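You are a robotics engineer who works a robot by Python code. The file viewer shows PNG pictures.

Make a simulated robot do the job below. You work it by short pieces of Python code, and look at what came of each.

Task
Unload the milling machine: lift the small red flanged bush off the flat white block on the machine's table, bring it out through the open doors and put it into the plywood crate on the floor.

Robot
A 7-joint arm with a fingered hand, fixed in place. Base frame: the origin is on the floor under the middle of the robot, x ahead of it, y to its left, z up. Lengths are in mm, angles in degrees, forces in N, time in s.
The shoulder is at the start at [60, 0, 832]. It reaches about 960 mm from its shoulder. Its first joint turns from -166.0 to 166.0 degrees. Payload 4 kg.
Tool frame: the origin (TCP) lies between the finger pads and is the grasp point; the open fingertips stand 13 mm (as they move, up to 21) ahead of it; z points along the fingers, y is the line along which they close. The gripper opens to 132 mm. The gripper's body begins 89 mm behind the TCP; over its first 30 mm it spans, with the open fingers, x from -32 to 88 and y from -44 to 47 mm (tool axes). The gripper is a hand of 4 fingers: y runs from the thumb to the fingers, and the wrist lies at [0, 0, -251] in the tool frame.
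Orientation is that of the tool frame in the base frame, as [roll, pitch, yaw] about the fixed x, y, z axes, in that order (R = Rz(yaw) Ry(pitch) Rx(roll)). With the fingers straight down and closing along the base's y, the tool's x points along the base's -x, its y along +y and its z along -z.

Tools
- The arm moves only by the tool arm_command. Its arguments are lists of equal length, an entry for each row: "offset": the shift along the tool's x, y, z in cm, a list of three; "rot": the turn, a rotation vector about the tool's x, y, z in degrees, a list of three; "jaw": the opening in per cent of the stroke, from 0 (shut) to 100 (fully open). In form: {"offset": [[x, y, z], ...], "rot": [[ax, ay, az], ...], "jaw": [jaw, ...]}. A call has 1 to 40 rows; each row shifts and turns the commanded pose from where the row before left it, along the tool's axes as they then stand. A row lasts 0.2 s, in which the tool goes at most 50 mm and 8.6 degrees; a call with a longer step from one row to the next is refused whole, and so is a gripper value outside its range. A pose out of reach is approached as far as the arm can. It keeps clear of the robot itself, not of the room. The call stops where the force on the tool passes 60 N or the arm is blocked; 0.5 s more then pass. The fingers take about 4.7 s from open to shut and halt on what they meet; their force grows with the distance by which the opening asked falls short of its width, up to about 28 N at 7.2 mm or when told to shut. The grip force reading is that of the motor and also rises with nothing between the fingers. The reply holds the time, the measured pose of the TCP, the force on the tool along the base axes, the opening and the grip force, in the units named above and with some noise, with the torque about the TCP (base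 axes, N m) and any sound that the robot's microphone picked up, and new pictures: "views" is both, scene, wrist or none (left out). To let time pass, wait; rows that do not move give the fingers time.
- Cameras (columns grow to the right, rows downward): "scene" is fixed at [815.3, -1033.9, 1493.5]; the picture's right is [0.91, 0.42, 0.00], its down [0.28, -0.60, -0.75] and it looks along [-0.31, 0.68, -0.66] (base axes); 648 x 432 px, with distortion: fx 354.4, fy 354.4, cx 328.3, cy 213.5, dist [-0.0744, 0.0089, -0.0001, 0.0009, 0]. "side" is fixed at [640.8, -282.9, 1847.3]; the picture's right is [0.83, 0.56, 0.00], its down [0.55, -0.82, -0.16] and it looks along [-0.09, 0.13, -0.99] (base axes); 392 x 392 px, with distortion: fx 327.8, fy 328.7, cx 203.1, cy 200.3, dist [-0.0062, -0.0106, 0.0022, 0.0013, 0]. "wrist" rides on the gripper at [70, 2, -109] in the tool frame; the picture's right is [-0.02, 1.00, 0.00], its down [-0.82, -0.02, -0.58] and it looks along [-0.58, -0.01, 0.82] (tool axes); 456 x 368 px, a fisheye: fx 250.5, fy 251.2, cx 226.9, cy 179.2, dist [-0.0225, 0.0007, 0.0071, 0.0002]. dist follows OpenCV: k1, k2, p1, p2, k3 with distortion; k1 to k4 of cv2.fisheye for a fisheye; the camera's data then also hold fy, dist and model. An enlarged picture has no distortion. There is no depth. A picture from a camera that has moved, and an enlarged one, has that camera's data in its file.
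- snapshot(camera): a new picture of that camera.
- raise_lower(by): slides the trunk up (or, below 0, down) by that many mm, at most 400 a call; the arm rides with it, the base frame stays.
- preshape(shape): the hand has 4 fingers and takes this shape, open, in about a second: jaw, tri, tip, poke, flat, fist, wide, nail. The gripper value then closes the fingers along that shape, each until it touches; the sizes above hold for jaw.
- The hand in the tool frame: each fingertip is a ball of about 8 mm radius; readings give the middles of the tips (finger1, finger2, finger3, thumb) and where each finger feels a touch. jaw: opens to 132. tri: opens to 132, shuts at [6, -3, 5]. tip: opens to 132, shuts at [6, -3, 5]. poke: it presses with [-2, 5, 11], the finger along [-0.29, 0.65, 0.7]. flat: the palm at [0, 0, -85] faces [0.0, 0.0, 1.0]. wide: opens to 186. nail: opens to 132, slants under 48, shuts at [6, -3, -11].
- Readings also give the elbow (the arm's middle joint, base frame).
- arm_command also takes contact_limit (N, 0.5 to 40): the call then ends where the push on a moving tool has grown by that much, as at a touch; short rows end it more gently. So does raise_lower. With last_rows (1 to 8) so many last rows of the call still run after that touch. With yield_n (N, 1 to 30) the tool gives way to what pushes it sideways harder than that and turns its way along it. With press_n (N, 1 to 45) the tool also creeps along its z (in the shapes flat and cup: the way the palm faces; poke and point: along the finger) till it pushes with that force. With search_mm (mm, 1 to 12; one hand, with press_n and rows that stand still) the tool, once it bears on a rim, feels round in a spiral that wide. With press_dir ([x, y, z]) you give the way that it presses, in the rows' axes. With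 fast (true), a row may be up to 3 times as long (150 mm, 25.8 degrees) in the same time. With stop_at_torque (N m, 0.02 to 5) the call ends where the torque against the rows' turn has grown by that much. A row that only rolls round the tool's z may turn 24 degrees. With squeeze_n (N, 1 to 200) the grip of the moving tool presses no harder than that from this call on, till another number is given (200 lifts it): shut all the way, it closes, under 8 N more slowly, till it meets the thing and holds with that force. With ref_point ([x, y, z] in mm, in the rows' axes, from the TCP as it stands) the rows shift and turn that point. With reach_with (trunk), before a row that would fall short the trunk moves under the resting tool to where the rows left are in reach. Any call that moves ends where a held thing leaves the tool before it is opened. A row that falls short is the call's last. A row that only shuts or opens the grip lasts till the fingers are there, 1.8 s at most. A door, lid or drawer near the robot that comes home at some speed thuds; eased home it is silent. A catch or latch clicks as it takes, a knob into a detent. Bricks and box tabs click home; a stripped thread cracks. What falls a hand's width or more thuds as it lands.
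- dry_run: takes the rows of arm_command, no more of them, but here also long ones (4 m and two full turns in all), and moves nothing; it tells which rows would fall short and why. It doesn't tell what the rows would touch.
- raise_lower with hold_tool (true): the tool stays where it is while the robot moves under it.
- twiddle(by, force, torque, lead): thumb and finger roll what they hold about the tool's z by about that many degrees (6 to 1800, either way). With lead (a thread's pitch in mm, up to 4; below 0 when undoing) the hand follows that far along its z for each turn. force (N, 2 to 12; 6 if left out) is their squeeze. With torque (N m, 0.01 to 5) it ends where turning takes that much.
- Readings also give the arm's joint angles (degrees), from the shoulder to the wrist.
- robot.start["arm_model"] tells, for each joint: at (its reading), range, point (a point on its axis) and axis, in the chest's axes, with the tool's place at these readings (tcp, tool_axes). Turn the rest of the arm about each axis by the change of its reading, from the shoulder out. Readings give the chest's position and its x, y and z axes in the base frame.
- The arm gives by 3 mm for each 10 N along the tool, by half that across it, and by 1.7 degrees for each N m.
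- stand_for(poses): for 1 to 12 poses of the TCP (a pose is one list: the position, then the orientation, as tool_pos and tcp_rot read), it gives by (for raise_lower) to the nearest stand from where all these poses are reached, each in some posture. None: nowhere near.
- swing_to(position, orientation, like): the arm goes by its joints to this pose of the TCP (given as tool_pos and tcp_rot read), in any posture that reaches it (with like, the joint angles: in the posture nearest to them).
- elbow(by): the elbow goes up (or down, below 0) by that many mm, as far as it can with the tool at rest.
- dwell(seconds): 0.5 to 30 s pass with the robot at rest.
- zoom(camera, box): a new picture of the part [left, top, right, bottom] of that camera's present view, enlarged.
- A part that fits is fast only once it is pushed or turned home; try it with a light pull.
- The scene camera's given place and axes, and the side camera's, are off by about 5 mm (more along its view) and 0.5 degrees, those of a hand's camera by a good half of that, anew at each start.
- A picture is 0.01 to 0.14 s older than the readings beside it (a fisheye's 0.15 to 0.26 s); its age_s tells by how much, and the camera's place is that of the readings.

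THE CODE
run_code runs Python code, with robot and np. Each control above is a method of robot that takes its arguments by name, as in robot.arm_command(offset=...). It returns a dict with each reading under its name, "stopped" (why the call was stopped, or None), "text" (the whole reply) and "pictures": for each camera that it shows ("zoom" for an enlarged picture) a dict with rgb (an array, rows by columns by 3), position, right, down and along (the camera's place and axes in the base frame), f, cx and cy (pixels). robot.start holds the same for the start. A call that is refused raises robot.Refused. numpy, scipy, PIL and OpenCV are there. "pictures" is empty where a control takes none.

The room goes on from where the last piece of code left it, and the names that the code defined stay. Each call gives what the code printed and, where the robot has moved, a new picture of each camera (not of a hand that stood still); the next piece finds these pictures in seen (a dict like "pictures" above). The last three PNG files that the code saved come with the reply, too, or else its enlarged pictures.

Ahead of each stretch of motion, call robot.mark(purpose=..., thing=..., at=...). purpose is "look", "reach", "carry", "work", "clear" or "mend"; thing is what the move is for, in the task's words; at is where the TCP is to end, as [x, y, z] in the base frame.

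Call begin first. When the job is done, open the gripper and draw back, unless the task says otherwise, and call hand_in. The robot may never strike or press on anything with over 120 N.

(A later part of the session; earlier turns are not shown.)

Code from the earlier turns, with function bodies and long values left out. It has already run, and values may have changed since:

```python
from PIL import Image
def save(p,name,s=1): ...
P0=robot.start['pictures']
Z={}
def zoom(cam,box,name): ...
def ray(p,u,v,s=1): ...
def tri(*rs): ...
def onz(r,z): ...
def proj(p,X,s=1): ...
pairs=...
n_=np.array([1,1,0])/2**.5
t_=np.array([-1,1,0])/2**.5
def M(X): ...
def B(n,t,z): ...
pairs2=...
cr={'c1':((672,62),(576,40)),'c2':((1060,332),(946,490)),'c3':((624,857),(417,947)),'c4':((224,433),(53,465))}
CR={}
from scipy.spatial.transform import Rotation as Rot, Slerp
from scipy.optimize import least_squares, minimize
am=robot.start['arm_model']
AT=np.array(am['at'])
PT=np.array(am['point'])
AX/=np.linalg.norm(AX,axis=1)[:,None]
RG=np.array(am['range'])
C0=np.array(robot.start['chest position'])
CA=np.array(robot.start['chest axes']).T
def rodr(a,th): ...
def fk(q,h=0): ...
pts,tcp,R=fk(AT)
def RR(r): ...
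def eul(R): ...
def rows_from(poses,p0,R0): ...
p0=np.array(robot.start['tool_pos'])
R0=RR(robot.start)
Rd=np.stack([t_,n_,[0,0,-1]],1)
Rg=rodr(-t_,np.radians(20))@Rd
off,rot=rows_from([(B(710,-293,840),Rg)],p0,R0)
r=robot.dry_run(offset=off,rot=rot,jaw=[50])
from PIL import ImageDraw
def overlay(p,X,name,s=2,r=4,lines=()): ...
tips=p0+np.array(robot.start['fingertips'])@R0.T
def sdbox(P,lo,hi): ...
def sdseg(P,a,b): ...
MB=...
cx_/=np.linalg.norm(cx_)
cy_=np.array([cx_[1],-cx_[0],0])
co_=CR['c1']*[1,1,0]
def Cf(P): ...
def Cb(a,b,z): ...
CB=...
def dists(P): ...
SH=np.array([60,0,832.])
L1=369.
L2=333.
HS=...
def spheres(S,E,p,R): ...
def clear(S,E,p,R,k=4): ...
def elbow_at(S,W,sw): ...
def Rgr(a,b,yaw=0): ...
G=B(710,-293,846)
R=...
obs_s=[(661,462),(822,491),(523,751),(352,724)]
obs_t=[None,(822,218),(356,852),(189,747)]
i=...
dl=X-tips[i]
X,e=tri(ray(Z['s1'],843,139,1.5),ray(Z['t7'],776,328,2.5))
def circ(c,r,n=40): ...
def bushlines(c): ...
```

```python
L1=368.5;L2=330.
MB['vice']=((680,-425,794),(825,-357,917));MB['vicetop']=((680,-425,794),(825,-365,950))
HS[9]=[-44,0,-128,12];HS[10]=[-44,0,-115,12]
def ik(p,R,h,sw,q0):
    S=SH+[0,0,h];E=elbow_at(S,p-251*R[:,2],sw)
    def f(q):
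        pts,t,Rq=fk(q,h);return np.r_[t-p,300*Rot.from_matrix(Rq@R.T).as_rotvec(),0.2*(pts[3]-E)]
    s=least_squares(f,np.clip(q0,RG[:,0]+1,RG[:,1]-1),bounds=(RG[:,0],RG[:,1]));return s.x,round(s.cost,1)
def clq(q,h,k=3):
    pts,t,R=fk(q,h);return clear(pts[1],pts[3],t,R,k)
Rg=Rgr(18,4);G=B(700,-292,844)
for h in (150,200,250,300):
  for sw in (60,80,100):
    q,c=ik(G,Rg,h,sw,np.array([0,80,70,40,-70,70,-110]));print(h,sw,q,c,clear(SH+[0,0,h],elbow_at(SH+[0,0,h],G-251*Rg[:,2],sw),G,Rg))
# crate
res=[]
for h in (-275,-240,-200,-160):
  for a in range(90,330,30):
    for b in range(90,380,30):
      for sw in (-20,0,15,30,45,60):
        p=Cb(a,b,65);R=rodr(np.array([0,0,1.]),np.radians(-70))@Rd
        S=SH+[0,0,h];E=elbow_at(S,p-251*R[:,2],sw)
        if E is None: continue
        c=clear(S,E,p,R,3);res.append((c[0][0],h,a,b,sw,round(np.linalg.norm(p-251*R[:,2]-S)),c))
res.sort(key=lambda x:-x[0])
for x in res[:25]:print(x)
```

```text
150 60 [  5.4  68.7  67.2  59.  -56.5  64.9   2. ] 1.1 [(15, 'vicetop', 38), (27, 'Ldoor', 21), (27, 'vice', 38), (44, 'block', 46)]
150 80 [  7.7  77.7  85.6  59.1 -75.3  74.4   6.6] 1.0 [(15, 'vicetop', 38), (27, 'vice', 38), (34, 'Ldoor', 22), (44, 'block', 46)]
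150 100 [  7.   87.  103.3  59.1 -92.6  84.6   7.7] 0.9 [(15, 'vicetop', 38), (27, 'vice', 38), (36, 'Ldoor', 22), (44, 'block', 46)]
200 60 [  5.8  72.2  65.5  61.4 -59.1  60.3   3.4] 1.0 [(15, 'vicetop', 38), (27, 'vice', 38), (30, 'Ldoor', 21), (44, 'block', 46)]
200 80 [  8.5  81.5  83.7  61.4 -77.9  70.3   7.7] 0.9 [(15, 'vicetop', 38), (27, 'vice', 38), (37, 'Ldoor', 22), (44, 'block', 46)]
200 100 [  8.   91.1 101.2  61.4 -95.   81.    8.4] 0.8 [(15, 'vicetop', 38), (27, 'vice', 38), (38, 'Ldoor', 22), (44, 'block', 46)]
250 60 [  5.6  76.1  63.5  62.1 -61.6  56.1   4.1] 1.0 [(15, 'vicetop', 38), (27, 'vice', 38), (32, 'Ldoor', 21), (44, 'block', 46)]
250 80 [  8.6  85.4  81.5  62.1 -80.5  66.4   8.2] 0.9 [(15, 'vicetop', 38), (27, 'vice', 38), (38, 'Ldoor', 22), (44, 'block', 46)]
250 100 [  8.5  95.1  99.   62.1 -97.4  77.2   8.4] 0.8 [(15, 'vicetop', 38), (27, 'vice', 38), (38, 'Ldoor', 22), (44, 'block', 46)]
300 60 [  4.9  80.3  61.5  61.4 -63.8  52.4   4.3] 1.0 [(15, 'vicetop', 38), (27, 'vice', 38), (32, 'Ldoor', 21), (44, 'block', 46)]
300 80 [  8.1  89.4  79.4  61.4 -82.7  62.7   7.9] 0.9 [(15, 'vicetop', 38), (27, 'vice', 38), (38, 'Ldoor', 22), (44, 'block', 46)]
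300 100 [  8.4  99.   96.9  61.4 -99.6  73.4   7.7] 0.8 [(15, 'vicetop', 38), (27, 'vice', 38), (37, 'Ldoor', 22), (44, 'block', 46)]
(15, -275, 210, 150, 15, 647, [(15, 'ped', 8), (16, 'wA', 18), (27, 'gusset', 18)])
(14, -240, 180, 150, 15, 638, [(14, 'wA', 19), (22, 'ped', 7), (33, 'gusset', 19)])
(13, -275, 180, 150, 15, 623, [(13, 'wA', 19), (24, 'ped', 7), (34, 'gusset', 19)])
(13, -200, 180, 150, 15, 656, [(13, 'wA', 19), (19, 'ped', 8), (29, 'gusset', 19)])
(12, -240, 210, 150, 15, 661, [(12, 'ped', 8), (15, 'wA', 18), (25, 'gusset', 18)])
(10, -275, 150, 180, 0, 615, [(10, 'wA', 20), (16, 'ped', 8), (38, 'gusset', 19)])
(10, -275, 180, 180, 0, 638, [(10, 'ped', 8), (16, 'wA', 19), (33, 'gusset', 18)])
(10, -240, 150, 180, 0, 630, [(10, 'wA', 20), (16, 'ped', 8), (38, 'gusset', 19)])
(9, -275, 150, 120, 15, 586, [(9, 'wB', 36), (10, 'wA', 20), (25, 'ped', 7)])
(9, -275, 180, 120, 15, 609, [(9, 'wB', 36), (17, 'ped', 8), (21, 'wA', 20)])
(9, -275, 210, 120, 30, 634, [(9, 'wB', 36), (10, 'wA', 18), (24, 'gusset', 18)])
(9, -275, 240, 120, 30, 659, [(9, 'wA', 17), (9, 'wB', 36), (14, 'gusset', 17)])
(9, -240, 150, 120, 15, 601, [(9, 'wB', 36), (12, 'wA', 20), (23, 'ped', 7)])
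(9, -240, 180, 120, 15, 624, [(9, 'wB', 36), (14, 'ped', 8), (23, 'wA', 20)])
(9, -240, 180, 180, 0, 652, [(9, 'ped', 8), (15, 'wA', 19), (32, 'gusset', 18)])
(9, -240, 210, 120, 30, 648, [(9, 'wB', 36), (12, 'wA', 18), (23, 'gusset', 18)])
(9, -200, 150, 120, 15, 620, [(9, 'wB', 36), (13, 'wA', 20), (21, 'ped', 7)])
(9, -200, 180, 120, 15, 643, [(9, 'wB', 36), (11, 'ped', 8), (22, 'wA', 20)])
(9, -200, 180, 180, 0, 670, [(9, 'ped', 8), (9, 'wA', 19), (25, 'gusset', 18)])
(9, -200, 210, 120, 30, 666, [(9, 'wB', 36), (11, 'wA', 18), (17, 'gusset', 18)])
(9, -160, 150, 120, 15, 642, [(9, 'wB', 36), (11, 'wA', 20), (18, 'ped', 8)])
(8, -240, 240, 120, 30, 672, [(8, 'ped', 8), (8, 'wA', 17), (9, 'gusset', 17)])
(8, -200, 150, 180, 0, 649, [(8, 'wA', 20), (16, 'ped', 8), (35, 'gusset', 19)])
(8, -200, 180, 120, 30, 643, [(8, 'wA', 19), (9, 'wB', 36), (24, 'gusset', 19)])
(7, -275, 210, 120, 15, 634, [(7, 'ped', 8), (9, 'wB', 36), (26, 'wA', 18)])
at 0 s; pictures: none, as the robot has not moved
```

```python
H=200
qs,c=ik(p0,R0,H,0,AT);print(qs,c,clq(qs,H))
PA=B(530,-375,975)
qa,c=ik(PA,Rg,H,80,np.array([20,80,80,80,-78,70,0]));print(qa,c)
for u in np.linspace(0,1,11):
    q=qs+(qa-qs)*u;pts,t,R=fk(q,H);print(round(u,1),M(t),M(R[:,2]*10),M(pts[3]),clq(q,H))
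from scipy.interpolate import CubicSpline
def curve(wps,n):
    wps=np.array(wps,float);s=np.r_[0,np.cumsum(np.linalg.norm(np.diff(wps,axis=0),axis=1))]
    return CubicSpline(s,wps,bc_type='natural')(np.linspace(0,s[-1],n+1)[1:])
PB=B(690,-292,890)
for p in curve([PA,B(600,-335,950),B(660,-300,922),PB],10):
    S=SH+[0,0,H];print(M(p),[clear(S,elbow_at(S,p-251*Rg[:,2],sw),p,Rg,2) for sw in (45,80)])
```

```text
[  20.9   -2.7    0.2  108.    -0.    74.5 -110.6] 0.5 [(190, 'Lhandle', 40), (268, 'Ldoor', 44), (274, 'Lpanel', 44)]
[ 37.6  69.7  94.8  84.8 -67.5  78.1   4.7] 0.5
0.0 [ 186.4 -360.8 1102. ] [  0.  -0. -10.] [  50.6  -60.6 1404.3] [(190, 'Lhandle', 40), (268, 'Ldoor', 44), (274, 'Lpanel', 44)]
0.1 [ 213.3 -369.5 1071.1] [-1.3  0.2 -9.9] [  73.4 -101.  1398.9] [(171, 'Lhandle', 24), (239, 'Ldoor', 28), (244, 'Lpanel', 24)]
0.2 [ 243.1 -375.7 1040.4] [-2.2  0.2 -9.7] [  92.9 -140.9 1388. ] [(139, 'Lhandle', 23), (199, 'Ldoor', 28), (216, 'Lpanel', 24)]
0.3 [ 276.3 -378.4 1010.8] [-2.8  0.  -9.6] [ 108.9 -179.7 1372.1] [(118, 'Lhandle', 23), (165, 'Ldoor', 28), (194, 'Lpanel', 24)]
0.4 [ 312.7 -377.2  983.7] [-2.9 -0.1 -9.6] [ 121.3 -216.7 1351.8] [(105, 'Lhandle', 22), (136, 'Ldoor', 28), (176, 'Lpanel', 24)]
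0.5 [ 351.8 -372.5  961.4] [-2.6 -0.3 -9.7] [ 130.1 -251.5 1327.6] [(102, 'Lhandle', 22), (112, 'Ldoor', 28), (163, 'Lpanel', 25)]
0.6 [ 392.4 -365.6  946. ] [-1.9 -0.3 -9.8] [ 135.3 -283.7 1300.1] [(93, 'Lhandle', 36), (96, 'Ldoor', 28), (137, 'Lpanel', 36)]
0.7 [ 432.8 -358.9  939.4] [ -1.   -0.2 -10. ] [ 137.1 -313.  1269.7] [(76, 'Ldoor', 36), (85, 'Lhandle', 36), (118, 'Lpanel', 36)]
0.8 [ 471.  -355.9  942.6] [  0.2   0.1 -10. ] [ 135.6 -339.  1236.7] [(53, 'Ldoor', 36), (81, 'Lhandle', 36), (110, 'Lpanel', 36)]
0.9 [ 504.4 -360.1  955.2] [ 1.6  0.4 -9.9] [ 131.1 -361.6 1201.6] [(46, 'Ldoor', 36), (87, 'Lhandle', 36), (115, 'Lpanel', 36)]
1.0 [ 530.1 -375.   975. ] [ 3.1  0.7 -9.5] [ 123.9 -380.3 1164.5] [(63, 'Ldoor', 36), (105, 'Lhandle', 36), (123, 'vice2', 44)]
[ 546.8 -365.8  968.8] [[(53, 'Ldoor', 36), (99, 'Lhandle', 36)], [(53, 'Ldoor', 36), (99, 'Lhandle', 36)]]
[ 563.7 -356.4  962.7] [[(45, 'Ldoor', 36), (93, 'vicetop', 44)], [(45, 'Ldoor', 36), (93, 'vicetop', 44)]]
[ 580.6 -346.7  956.6] [[(40, 'Ldoor', 36), (76, 'vicetop', 44)], [(40, 'Ldoor', 36), (76, 'vicetop', 44)]]
[ 597.6 -336.5  950.8] [[(40, 'Ldoor', 36), (59, 'vicetop', 44)], [(40, 'Ldoor', 36), (59, 'vicetop', 44)]]
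[ 614.7 -325.7  945.1] [[(46, 'vicetop', 44), (47, 'Ldoor', 36)], [(46, 'vicetop', 44), (47, 'Ldoor', 36)]]
[ 631.5 -315.1  938.7] [[(38, 'vicetop', 44), (53, 'Ldoor', 24)], [(38, 'vicetop', 44), (57, 'Ldoor', 36)]]
[ 647.6 -305.9  930.6] [[(35, 'vicetop', 44), (42, 'Ldoor', 23)], [(35, 'vicetop', 44), (51, 'hose', 36)]]
[ 662.7 -298.9  919.7] [[(34, 'Ldoor', 23), (35, 'vicetop', 44)], [(35, 'vicetop', 44), (48, 'Ldoor', 24)]]
[ 676.7 -294.7  905.7] [[(27, 'Ldoor', 22), (35, 'vicetop', 44)], [(35, 'vicetop', 44), (43, 'Ldoor', 23)]]
[ 690. -292.  890.] [[(22, 'Ldoor', 22), (35, 'vice', 44)], [(35, 'vice', 44), (37, 'vicetop', 44)]]
at 0 s; pictures: none, as the robot has not moved
```

```python
def show(r):
    global last; last=r
    print(r['text']);p=np.array(r['tool_pos']);R=RR(r)
    h=-277-r['trunk travel left (down, up)'][0]
    S=SH+[0,0,h];E=np.array(r['elbow']);W=p-251*R[:,2];v=(W-S)/np.linalg.norm(W-S);up=np.array([0,0,1.])-v[2]*v;up/=np.linalg.norm(up)
    print('M tcp',M(p),'h',h,'swivel',round(np.degrees(np.arctan2((E-S)@np.cross(v,up),(E-S)@up))),clear(S,E,p,R))
robot.mark(purpose='reach',thing='small red flanged bush',at=[702,290,844])
show(robot.raise_lower(by=200,hold_tool=True))
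PA=B(530,-390,970)
qa,c=ik(PA,Rg,H,80,qa);qs=np.array(last['joint angles']);print(qa,c)
for u in np.linspace(0,1,11):
    q=qs+(qa-qs)*u;pts,t,R=fk(q,H);print(round(u,1),M(t),clq(q,H))
```

```text
time_s: 3.5
tool_pos: [385.7, -123.1, 1102.7]
tcp_rot: [-179.8, 0.3, -180.0]
wrist_force: [-0.2, 0.5, -0.5]
moment: [-0.01, -0.01, 0.0]
width: 132.0
gripper_force: 0.1
shape: jaw
fingertips: [[18.5, 74.0, 4.9], [-18.4, 74.5, 4.9], [-17.5, -74.1, 4.5], [18.4, -74.4, 5.2]]
joint angles: [16.8, -1.7, -4.5, 106.7, 0.0, 75.1, -111.4]
elbow: [84.9, -11.5, 1400.7]
trunk travel left (down, up): [-477.0, 113.0]
chest position: [-2.8, 5.7, 1030.3]
chest axes: [[1.0, -0.0023, 0.0035], [0.0023, 1.0, -0.0058], [-0.0035, 0.0058, 1.0]]
M tcp [ 185.7 -359.8 1102.7] h 200.0 swivel 0 [(190, 'Lhandle', 40), (268, 'Ldoor', 44), (274, 'Lpanel', 44), (371, 'hose', 44)]
[ 37.6  70.2  93.9  82.6 -67.5  78.1   2.3] 0.5
0.0 [ 185.  -367.6 1103.1] [(196, 'Lhandle', 40), (273, 'Ldoor', 44), (279, 'Lpanel', 44)]
0.1 [ 213.  -376.8 1072.2] [(173, 'Lhandle', 23), (243, 'Ldoor', 28), (246, 'Lpanel', 23)]
0.2 [ 243.7 -383.5 1040.8] [(141, 'Lhandle', 23), (202, 'Ldoor', 28), (217, 'Lpanel', 23)]
0.3 [ 277.7 -386.6 1010. ] [(118, 'Lhandle', 22), (168, 'Ldoor', 28), (195, 'Lpanel', 23)]
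0.4 [ 314.6 -385.7  981.5] [(107, 'Lhandle', 22), (140, 'Ldoor', 28), (179, 'Lpanel', 24)]
0.5 [ 354.1 -381.2  957.7] [(104, 'Lhandle', 21), (117, 'Ldoor', 28), (167, 'Lpanel', 24)]
0.6 [ 394.9 -374.6  941.1] [(102, 'Ldoor', 28), (102, 'Lhandle', 36), (144, 'Lpanel', 36)]
0.7 [ 435.3 -368.5  933.7] [(81, 'Ldoor', 36), (95, 'Lhandle', 36), (126, 'Lpanel', 36)]
0.8 [ 473.3 -366.5  936.7] [(61, 'Ldoor', 36), (92, 'Lhandle', 36), (120, 'Lpanel', 36)]
0.9 [ 505.9 -372.5  949.5] [(59, 'Ldoor', 36), (99, 'Lhandle', 36), (125, 'vice2', 44)]
1.0 [ 530.2 -390.   970. ] [(78, 'Ldoor', 36), (118, 'vice2', 44), (120, 'Lhandle', 36)]
at 4 s; pictures: scene, wrist, side
```

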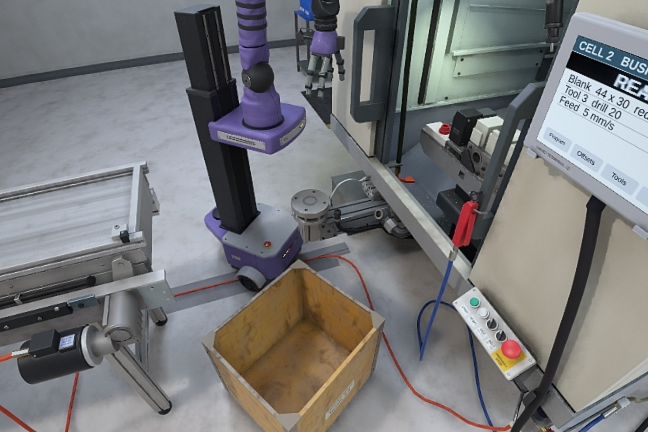

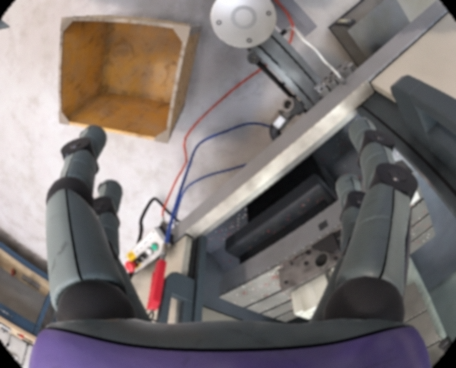

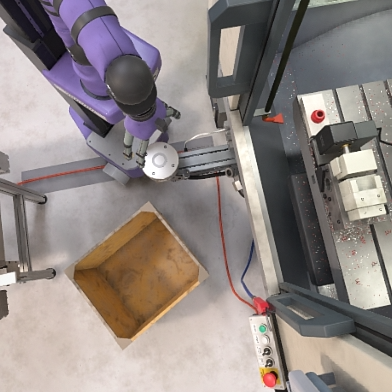

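```python
robot.mark(purpose='reach',thing='small red flanged bush',at=PA.round().tolist())
show(robot.swing_to(position=PA.tolist(),orientation=eul(Rg).tolist(),like=qa.tolist()))
```

```text
time_s: 7.5
tool_pos: [651.6, 98.7, 968.1]
tcp_rot: [162.2, -4.1, 134.8]
wrist_force: [0.8, 0.0, 0.1]
moment: [0.04, 0.02, 0.02]
width: 132.0
gripper_force: 0.1
shape: jaw
fingertips: [[18.5, 74.0, 4.9], [-18.4, 74.5, 4.9], [-17.5, -74.1, 4.5], [18.4, -74.4, 5.2]]
joint angles: [37.6, 67.6, 90.0, 81.4, -63.4, 75.3, -0.2]
elbow: [352.7, -177.9, 1172.9]
trunk travel left (down, up): [-477.0, 113.0]
chest position: [-2.5, 5.7, 1033.0]
chest axes: [[1.0, 0.0, 0.0036], [0.0001, 1.0, -0.0057], [-0.0036, 0.0057, 1.0]]
M tcp [ 530.5 -391.   968.1] h 200.0 swivel 76 [(79, 'Ldoor', 36), (117, 'vice2', 44), (121, 'Lhandle', 36), (123, 'vicetop', 44)]
at 8 s; pictures: scene, wrist, side
```

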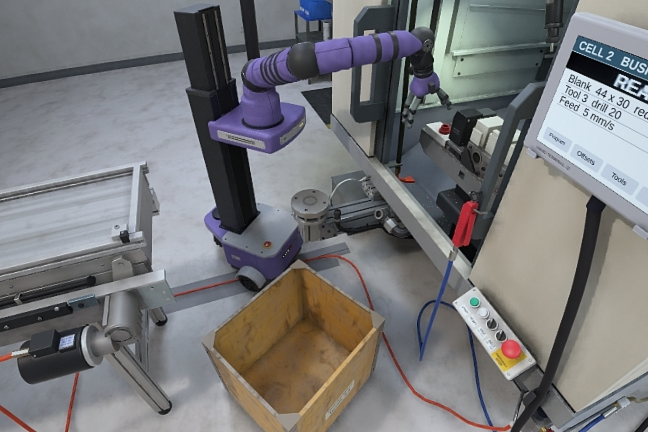

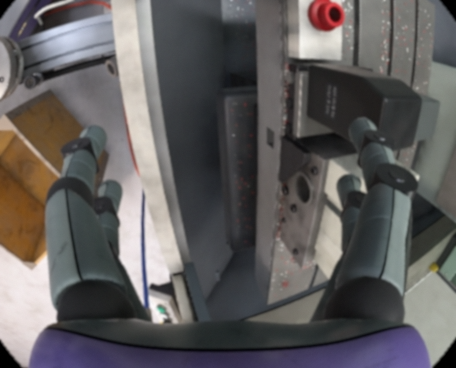

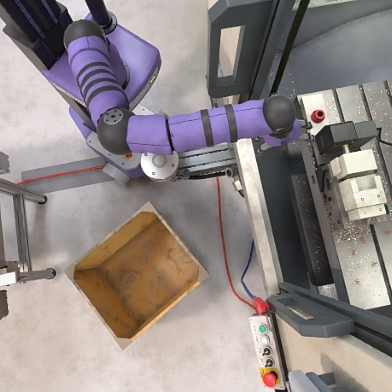

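```python
WA=seen['wrist'];rA=last
def tipsof(r): return np.array(r['tool_pos'])+np.array(r['fingertips'])@RR(r).T
tips=tipsof(last);print(M(tips))
overlay(zoom('scene',[395,75,470,140],'s12'),tips,'a.png',2)
overlay(zoom('side',[245,90,335,160],'t12'),tips,'b.png',2.5)
overlay(zoom('wrist',[285,0,365,70],'w12'),[],'c.png',2,lines=bushlines([704,292,847]))
```

```text
[[ 602.6 -374.   987.3]
 [ 602.9 -410.9  984.8]
 [ 461.3 -406.2  940. ]
 [ 461.4 -370.4  941.8]]
s12 {'position': array([  815.3, -1033.9,  1493.5]), 'right': array([0.9, 0.4, 0. ]), 'down': array([ 0.3, -0.6, -0.8]), 'along': array([-0.3,  0.7, -0.7]), 'f': 2280.8, 'cx': -358.2, 'cy': 912.1, 'age_s': 0.093, 'rgb': (436, 648, 3)}
t12 {'position': array([ 640.8, -282.9, 1847.3]), 'right': array([0.8, 0.6, 0. ]), 'down': array([ 0.6, -0.8, -0.2]), 'along': array([-0.1,  0.1, -1. ]), 'f': 1423.3, 'cx': -182.2, 'cy': 523.2, 'age_s': 0.088, 'rgb': (392, 392, 3)}
w12 {'position': array([ 584.9,  120.7, 1078. ]), 'right': array([0.7, 0.6, 0.3]), 'down': array([ 0.5, -0.7,  0.5]), 'along': array([ 0.5, -0.2, -0.8]), 'f': 827.8, 'cx': -206.3, 'cy': 850.4, 'age_s': 0.198, 'rgb': (456, 456, 3)}
at 8 s; pictures: a.png, b.png, c.png
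```

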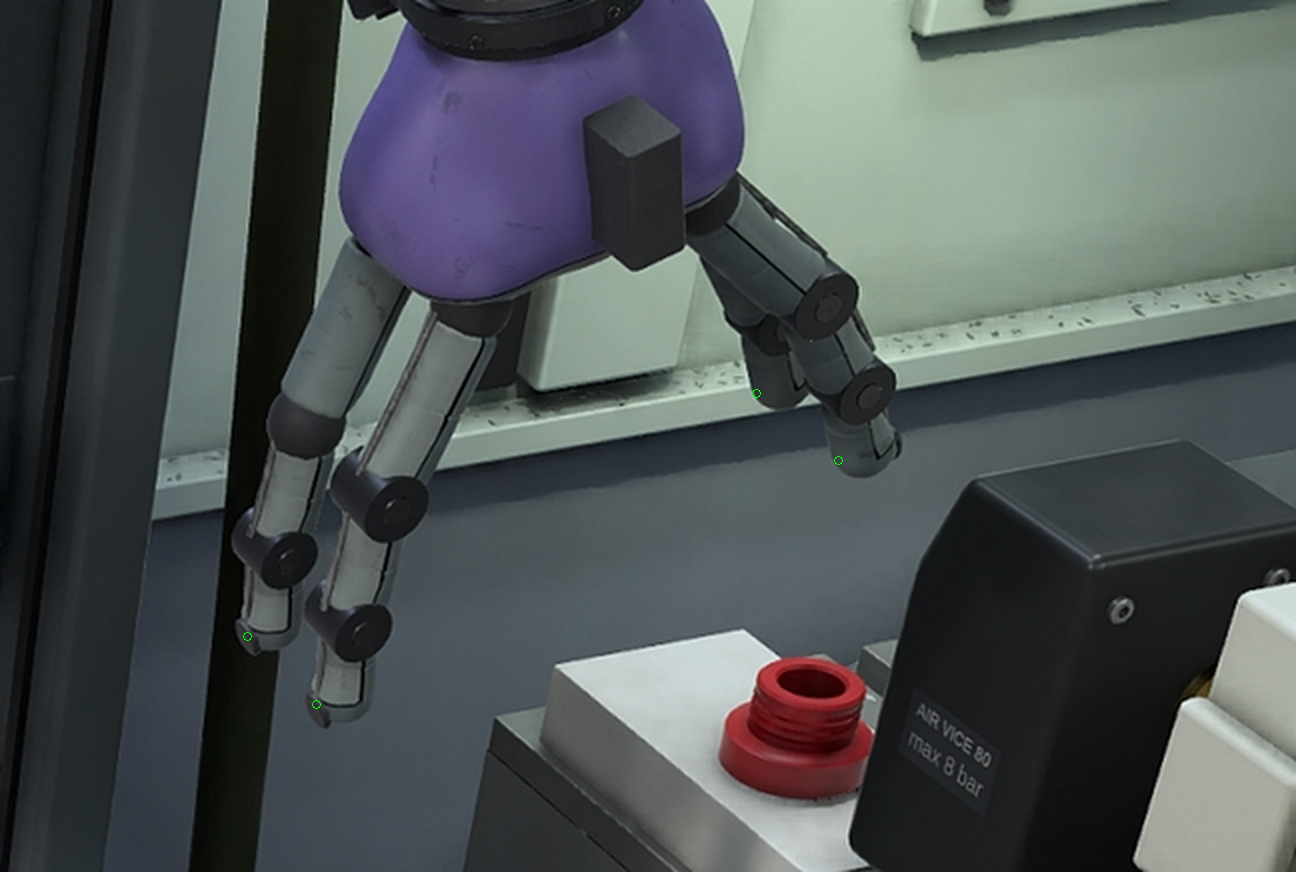

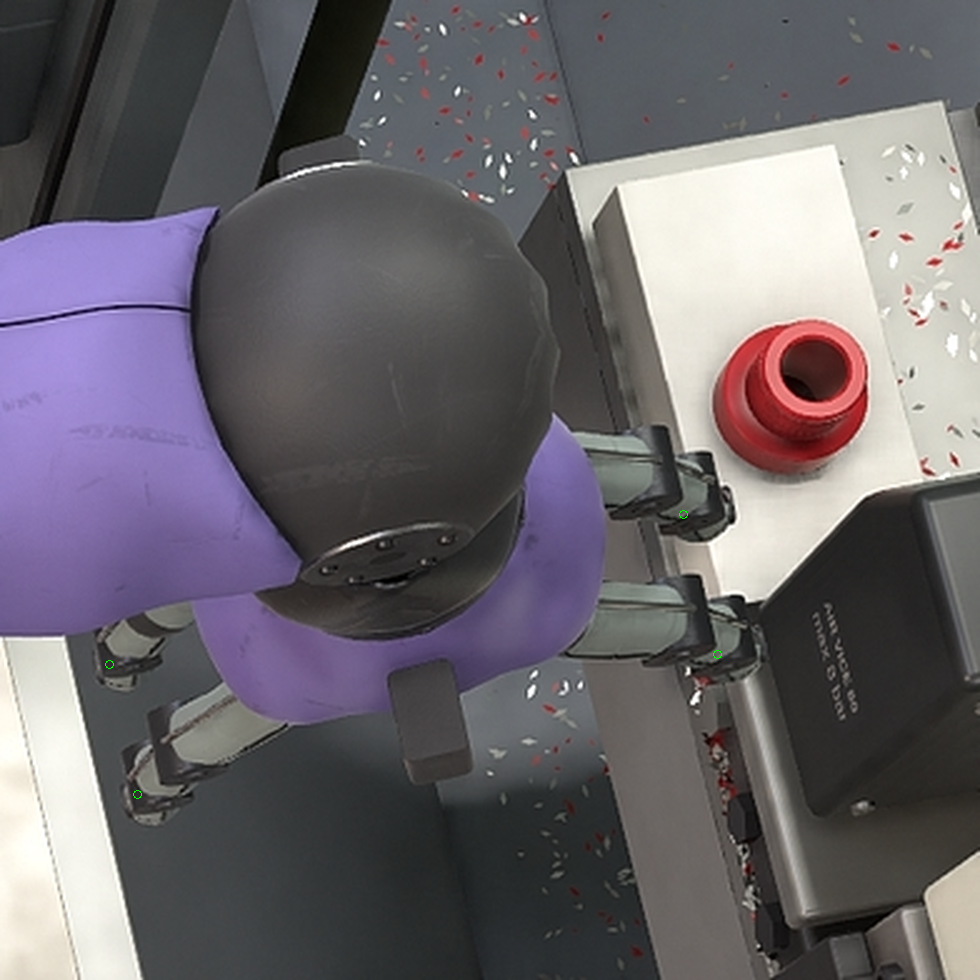

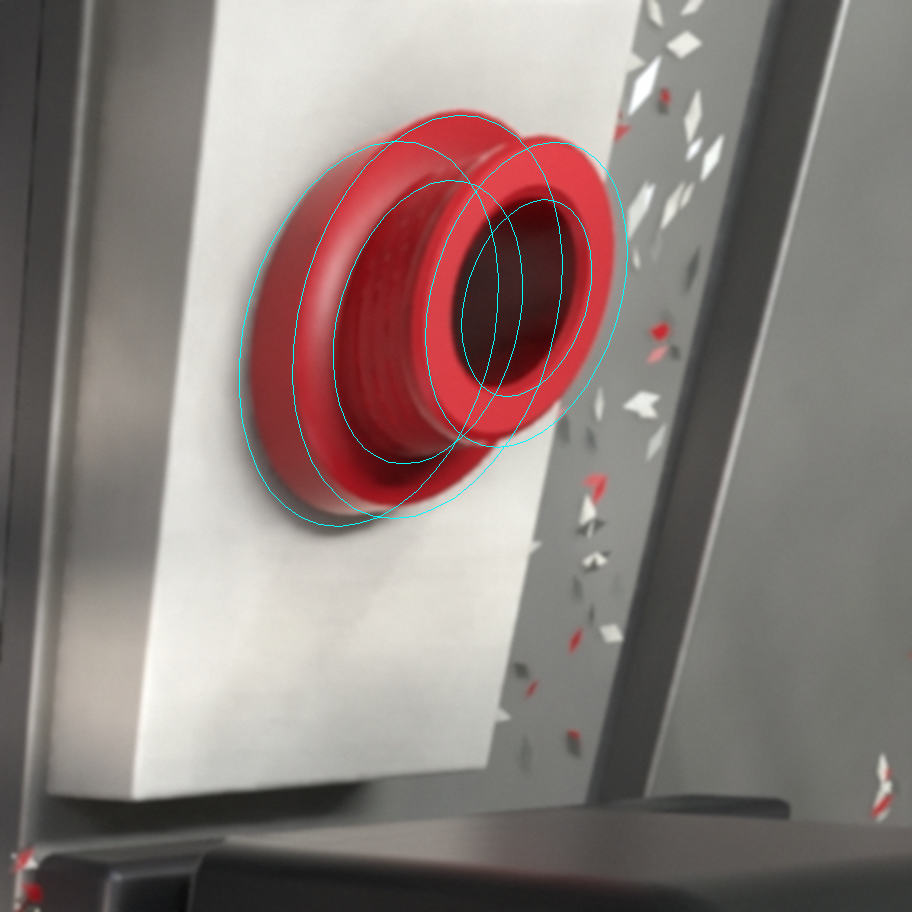

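```python
tips0=tipsof(robot.start);tipsA=tipsof(rA)
known=[('s',Z['s10'],obs_s[i],2,tips0[i]) for i in range(4)]+[('t',Z['t10'],obs_t[i],2.5,tips0[i]) for i in (1,2,3)]
known+=[('s',Z['s12'],uv,2,tipsA[i]) for i,uv in enumerate([(778,378),(860,445),(341,694),(272,626)])]
known+=[('t',Z['t12'],uv,2.5,tipsA[i]) for i,uv in enumerate([(701,513),(735,653),(152,796),(124,665)])]
ties={'bush':[('s',Z['s12'],(811,682),2),('t',Z['t12'],(815,368),2.5),('w',Z['w12'],(514,285),2)],
'blk_nf':[('s',Z['s1'],(378,499),1.5),('t',Z['t1'],(298,568),2),('w',Z['w12'],(136,800),2)]}
for k in ('blk_far_front','blk_far_back','vise_top_nf','table_c'): ties[k]=[('s',Z['s1'],pairs[k][0],1.5),('t',Z['t1'],pairs[k][1],2)]
for k in ('hole_top_out','hole_bot_out','handle_out_top','doorbot','doorbot2'): ties[k]=[('s',Z['s3'],pairs2[k][0],2),('t',Z['t3'],pairs2[k][1],2.5)]
for k in cr: ties[k]=[('s',Z['s5'],cr[k][0],2),('t',Z['t5'],cr[k][1],2.5)]
ties['ped']=[('s',Z['s6'],(346,353),2),('t',Z['t10'],(581,785),2.5),('w',P0['wrist'],(486,33),2)]
def corr(p,x):
    A=np.stack([p['right'],p['down'],p['along']],1);A2=A@Rot.from_rotvec(x[3:],degrees=True).as_matrix()
    q=dict(p);q['position']=p['position']+A@x[:3];q['right'],q['down'],q['along']=A2.T;return q
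IX={'s':0,'t':6,'w':12}
def cray(x,c,p,uv,s): return ray(corr(p,x[IX[c]:IX[c]+6]),*uv,s)
def resid(x):
    r=[]
    for c,p,uv,s,X in known:
        o,d=cray(x,c,p,uv,s);r+=list(np.cross(X-o,d)/0.8)
    for k,L in ties.items():
        rs=[cray(x,*l) for l in L];X,_=tri(*rs)
        for o,d in rs:r+=list(np.cross(X-o,d)/0.7)
    return np.r_[r,x/np.array([4,4,7,.35,.35,.35]*2+[2,2,3,.25,.25,.25])]
sol=least_squares(resid,np.zeros(18),diff_step=None);XC=sol.x;print(XC.reshape(3,6),sol.cost)
TP={}
for k,L in ties.items():
    X,e=tri(*[cray(XC,*l) for l in L]);TP[k]=X;print(k,X,M(X),e)
def cp(c,p): return corr(p,XC[IX[c]:IX[c]+6])
def bushlines(c,hn=15,ht=27,rn=15.8): c=np.array(c,float);return [circ(c,10),circ(c-[0,0,1],rn),circ(c-[0,0,hn],rn),circ(c-[0,0,hn],22),circ(c-[0,0,ht],22)]
overlay(cp('s',Z['s11']),[],'a.png',1.5,lines=bushlines(TP['bush']))
overlay(cp('w',Z['w12']),[],'b.png',2,lines=bushlines(TP['bush']))
```

```text
[[-3.2 -2.8  0.4 -0.2 -0.1  0.2]
 [-1.   1.5 -3.3  0.  -0.2 -0. ]
 [-0.8 -1.   0.5 -0.   0.1  0.1]] 14.913201890863624
bush [704.6 297.  839.6] [ 708.2 -288.2  839.6] [0.5, 0.3, 0.3]
blk_nf [723.  230.9 813.2] [ 674.5 -348.   813.2] [0.4, 0.7, 0.8]
blk_far_front [625.  329.3 813.9] [ 674.7 -209.1  813.9] [0.2, 0.2]
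blk_far_back [674.2 378.6 813. ] [ 744.5 -209.   813. ] [0.5, 0.5]
vise_top_nf [776.6 184.1 943.3] [ 679.3 -418.9  943.3] [0.1, 0.1]
table_c [607.7 340.3 786.9] [ 670.4 -189.1  786.9] [0.3, 0.3]
hole_top_out [ 396.9  144.1 1191.7] [ 382.6 -178.8 1191.7] [0.7, 0.7]
hole_bot_out [394.9 147.4 924.9] [ 383.5 -175.   924.9] [0.2, 0.2]
handle_out_top [ 377.6  130.6 1214.6] [ 359.4 -174.7 1214.6] [0.8, 0.8]
doorbot [500.4 190.  671.9] [ 488.2 -219.5  671.9] [0.4, 0.4]
doorbot2 [517.6 205.2 673.9] [ 511.1 -220.9  673.9] [0.8, 0.8]
c1 [ 310.6 -234.3  423.7] [  54.  -385.2  423.7] [0.3, 0.3]
c2 [ 709.5 -349.5  420. ] [ 254.6 -748.9  420. ] [0.2, 0.2]
c3 [ 580.6 -799.1  423. ] [-154.5 -975.6  423. ] [0.1, 0.1]
c4 [ 181.9 -683.5  425. ] [-354.6 -611.9  425. ] [0.2, 0.2]
ped [294.8 -85.9 609.8] [ 147.7 -269.2  609.8] [0.2, 0.3, 0.4]
at 8 s; pictures: a.png, b.png
```

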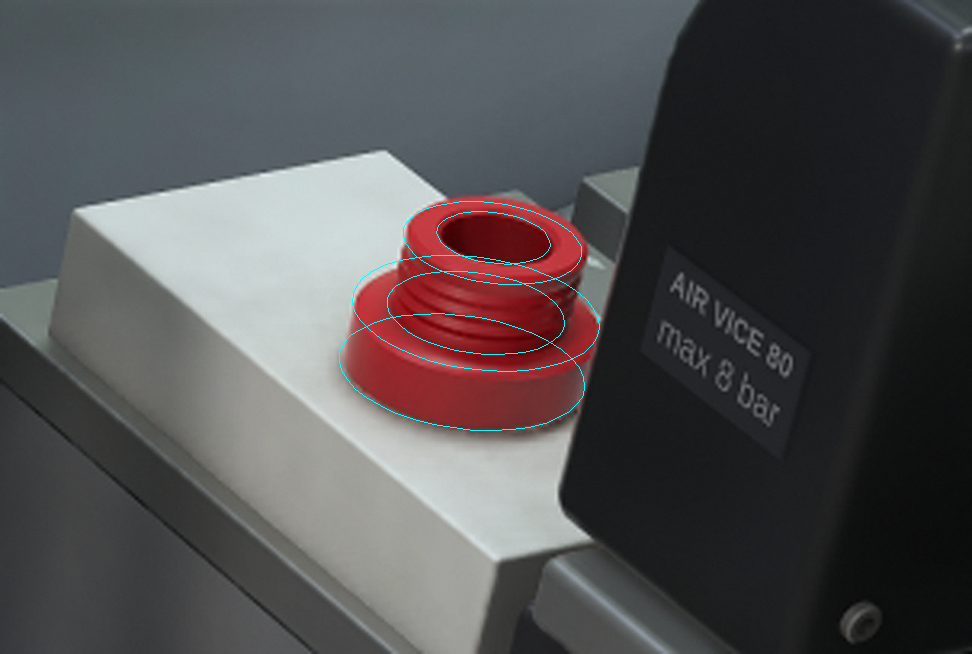

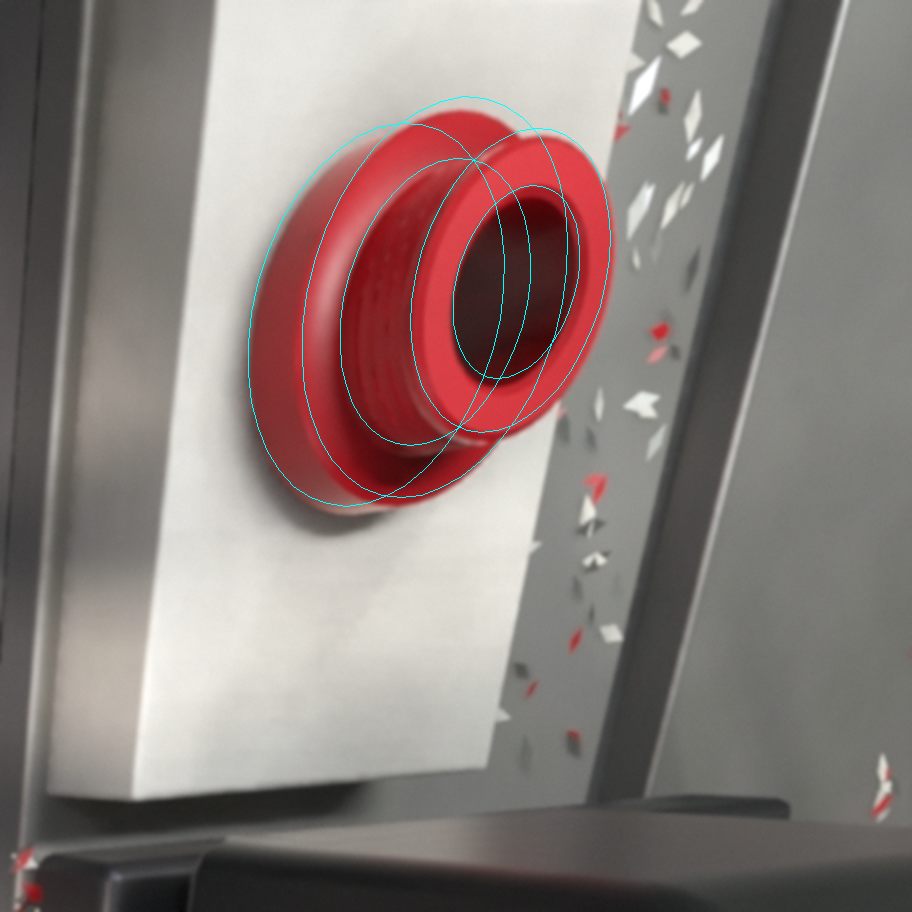

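```python
for k,(lo,hi) in list(MB.items()): MB[k]=(tuple(np.array(lo)+[-3.5,3.5,-5]),tuple(np.array(hi)+[-3.5,3.5,-5]))
cmd=[PA.copy(),Rg.copy()]
def go(poses,jaw,dry=False,**kw):
    off,rot=rows_from(poses,*cmd)
    if np.isscalar(jaw): jaw=[jaw]*len(off)
    if dry: print(robot.dry_run(offset=off,rot=rot,jaw=list(jaw))['text']);return
    r=robot.arm_command(offset=off,rot=rot,jaw=list(jaw),**kw);show(r)
    if r['stopped']: cmd[:]=[np.array(r['tool_pos']),RR(r)]
    else: cmd[:]=[poses[-1][0].copy(),poses[-1][1].copy()]
    return r
def slerp(Ra,Rb,n): return list(Slerp([0,1],Rot.from_matrix([Ra,Rb]))(np.linspace(0,1,n+1)[1:]).as_matrix())
Rg2=Rgr(16,3.5)
PB=B(696,-290,876)
path=list(zip(curve([PA,B(605,-338,945),B(665,-299,912),PB],16),slerp(Rg,Rg2,16)))
S=SH+[0,0,H]
for p,R in path[3::2]+[(B(701.5,-289.6,838),Rg2)]: print(M(p),[clear(S,elbow_at(S,p-251*R[:,2],sw),p,R,2) for sw in (50,76)])
go(path+[(B(701.5,-289.6,838),Rg2)],31,dry=True)
robot.mark(purpose='reach',thing='small red flanged bush',at=PB.round().tolist())
r=go(path[:10],31)
E=np.array(r['elbow'])
if not r['stopped'] and E[2]<elbow_at(S,path[9][0]-251*path[9][1][:,2],66)[2]:
    r=go(path[10:],31)
```

```text
[ 573.9 -360.   955.9] [[(54, 'Ldoor', 36), (80, 'vicetop', 44)], [(54, 'Ldoor', 36), (80, 'vicetop', 44)]]
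[ 595.9 -344.5  948.3] [[(51, 'Ldoor', 36), (59, 'vicetop', 44)], [(51, 'Ldoor', 36), (59, 'vicetop', 44)]]
[ 617.9 -328.6  940. ] [[(40, 'vicetop', 44), (57, 'Ldoor', 36)], [(40, 'vicetop', 44), (57, 'Ldoor', 36)]]
[ 639.6 -313.5  929.9] [[(30, 'vicetop', 44), (53, 'Ldoor', 23)], [(30, 'vicetop', 44), (57, 'hose', 36)]]
[ 660.1 -301.4  916.3] [[(30, 'vicetop', 44), (40, 'Ldoor', 22)], [(30, 'vicetop', 44), (48, 'vice', 44)]]
[ 678.7 -294.   897.7] [[(29, 'Ldoor', 22), (32, 'vicetop', 44)], [(32, 'vicetop', 44), (38, 'vice', 44)]]
[ 696. -290.  876.] [[(20, 'Ldoor', 21), (31, 'vice', 44)], [(31, 'vice', 44), (33, 'Ldoor', 21)]]
[ 701.5 -289.6  838. ] [[(10, 'vicetop', 38), (20, 'Ldoor', 21)], [(10, 'vicetop', 38), (25, 'vice', 38)]]
every row is in reach
fingertips at the last pose, as now bent (base frame): [[740.0, 355.0, 855.0], [765.0, 329.0, 853.0], [663.0, 231.0, 812.0], [638.0, 256.0, 814.0]]
time_s: 10.4
tool_pos: [675.8, 229.6, 930.6]
tcp_rot: [162.8, -3.5, 134.9]
wrist_force: [0.3, 0.0, -0.3]
moment: [-0.03, 0.0, 0.01]
width: 41.9
gripper_force: 0.1
shape: jaw
fingertips: [[18.3, 28.7, 5.5], [-18.4, 28.5, 4.9], [-18.1, -29.2, 5.5], [18.7, -28.9, 5.2]]
joint angles: [18.3, 69.8, 82.5, 70.6, -66.4, 72.4, 6.3]
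elbow: [400.7, -72.9, 1155.1]
joints allow a turn about the tool's z of: [220.0, -180.0]
trunk travel left (down, up): [-477.0, 113.0]
chest position: [-2.1, 5.6, 1032.9]
chest axes: [[1.0, 0.0002, 0.0036], [-0.0002, 1.0, -0.0056], [-0.0036, 0.0056, 1.0]]
M tcp [ 640.2 -315.5  930.6] h 200.0 swivel 73 [(30, 'vicetop', 44), (57, 'vice', 44), (58, 'hose', 36), (65, 'Ldoor', 24)]
time_s: 12.2
tool_pos: [697.7, 286.2, 877.5]
tcp_rot: [163.7, -3.1, 134.8]
wrist_force: [0.6, 0.5, -0.3]
moment: [0.0, -0.05, -0.02]
width: 41.9
gripper_force: 0.0
shape: jaw
fingertips: [[18.3, 28.7, 5.5], [-18.4, 28.5, 4.9], [-18.1, -29.2, 5.5], [18.7, -28.9, 5.2]]
joint angles: [7.4, 75.4, 78.3, 59.5, -69.6, 71.0, 5.5]
elbow: [423.0, -11.2, 1119.8]
joints allow a turn about the tool's z of: [210.0, -180.0]
trunk travel left (down, up): [-477.0, 113.0]
chest position: [-3.0, 6.0, 1032.5]
chest axes: [[1.0, -0.0015, 0.004], [0.0016, 1.0, -0.0056], [-0.004, 0.0056, 1.0]]
M tcp [ 695.7 -291.   877.5] h 200.0 swivel 73 [(30, 'vice', 44), (35, 'vicetop', 38), (37, 'Ldoor', 22), (63, 'hose', 36)]
at 12 s; pictures: scene, wrist, side
```

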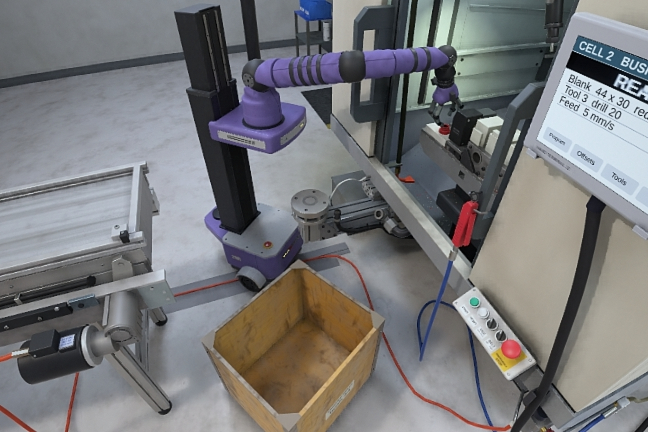

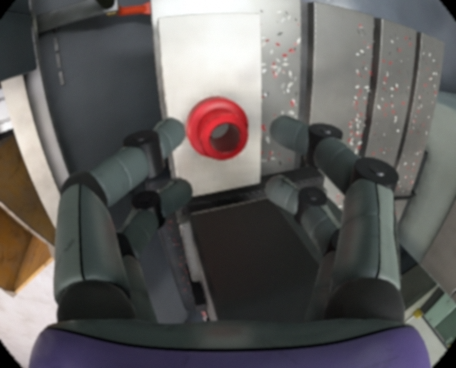

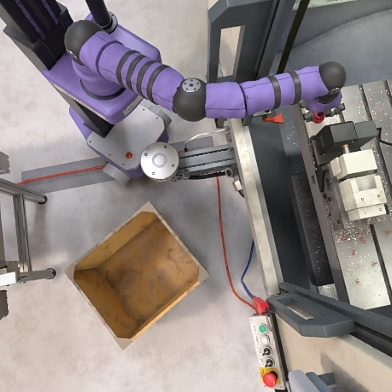

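```python
rB=last;tips=tipsof(last);print(M(tips))
BU=B(708.2,-289,840)
overlay(cp('s',zoom('scene',[410,80,485,145],'s13')),tips,'a.png',2)
overlay(cp('t',zoom('side',[285,70,355,140],'t13')),tips,'b.png',2.5)
overlay(cp('w',zoom('wrist',[140,60,320,230],'w13')),tips,'c.png',2,lines=bushlines(BU,16))
```

```text
[[ 724.9 -273.   881.3]
 [ 724.4 -309.6  879.8]
 [ 669.2 -308.2  863.1]
 [ 669.5 -271.5  865.4]]
s13 {'position': array([  815.3, -1033.9,  1493.5]), 'right': array([0.9, 0.4, 0. ]), 'down': array([ 0.3, -0.6, -0.8]), 'along': array([-0.3,  0.7, -0.7]), 'f': 2277.7, 'cx': -455.9, 'cy': 879.4, 'age_s': 0.094, 'rgb': (436, 648, 3)}
t13 {'position': array([ 640.8, -282.9, 1847.3]), 'right': array([0.8, 0.6, 0. ]), 'down': array([ 0.6, -0.8, -0.2]), 'along': array([-0.1,  0.1, -1. ]), 'f': 1821.4, 'cx': -455.0, 'cy': 726.5, 'age_s': 0.089, 'rgb': (392, 392, 3)}
w13 {'position': array([631. , 311. , 986.9]), 'right': array([0.7, 0.6, 0.3]), 'down': array([ 0.5, -0.7,  0.5]), 'along': array([ 0.5, -0.2, -0.8]), 'f': 551.9, 'cx': 219.1, 'cy': 319.3, 'age_s': 0.2, 'rgb': (456, 456, 3)}
at 12 s; pictures: a.png, b.png, c.png
```

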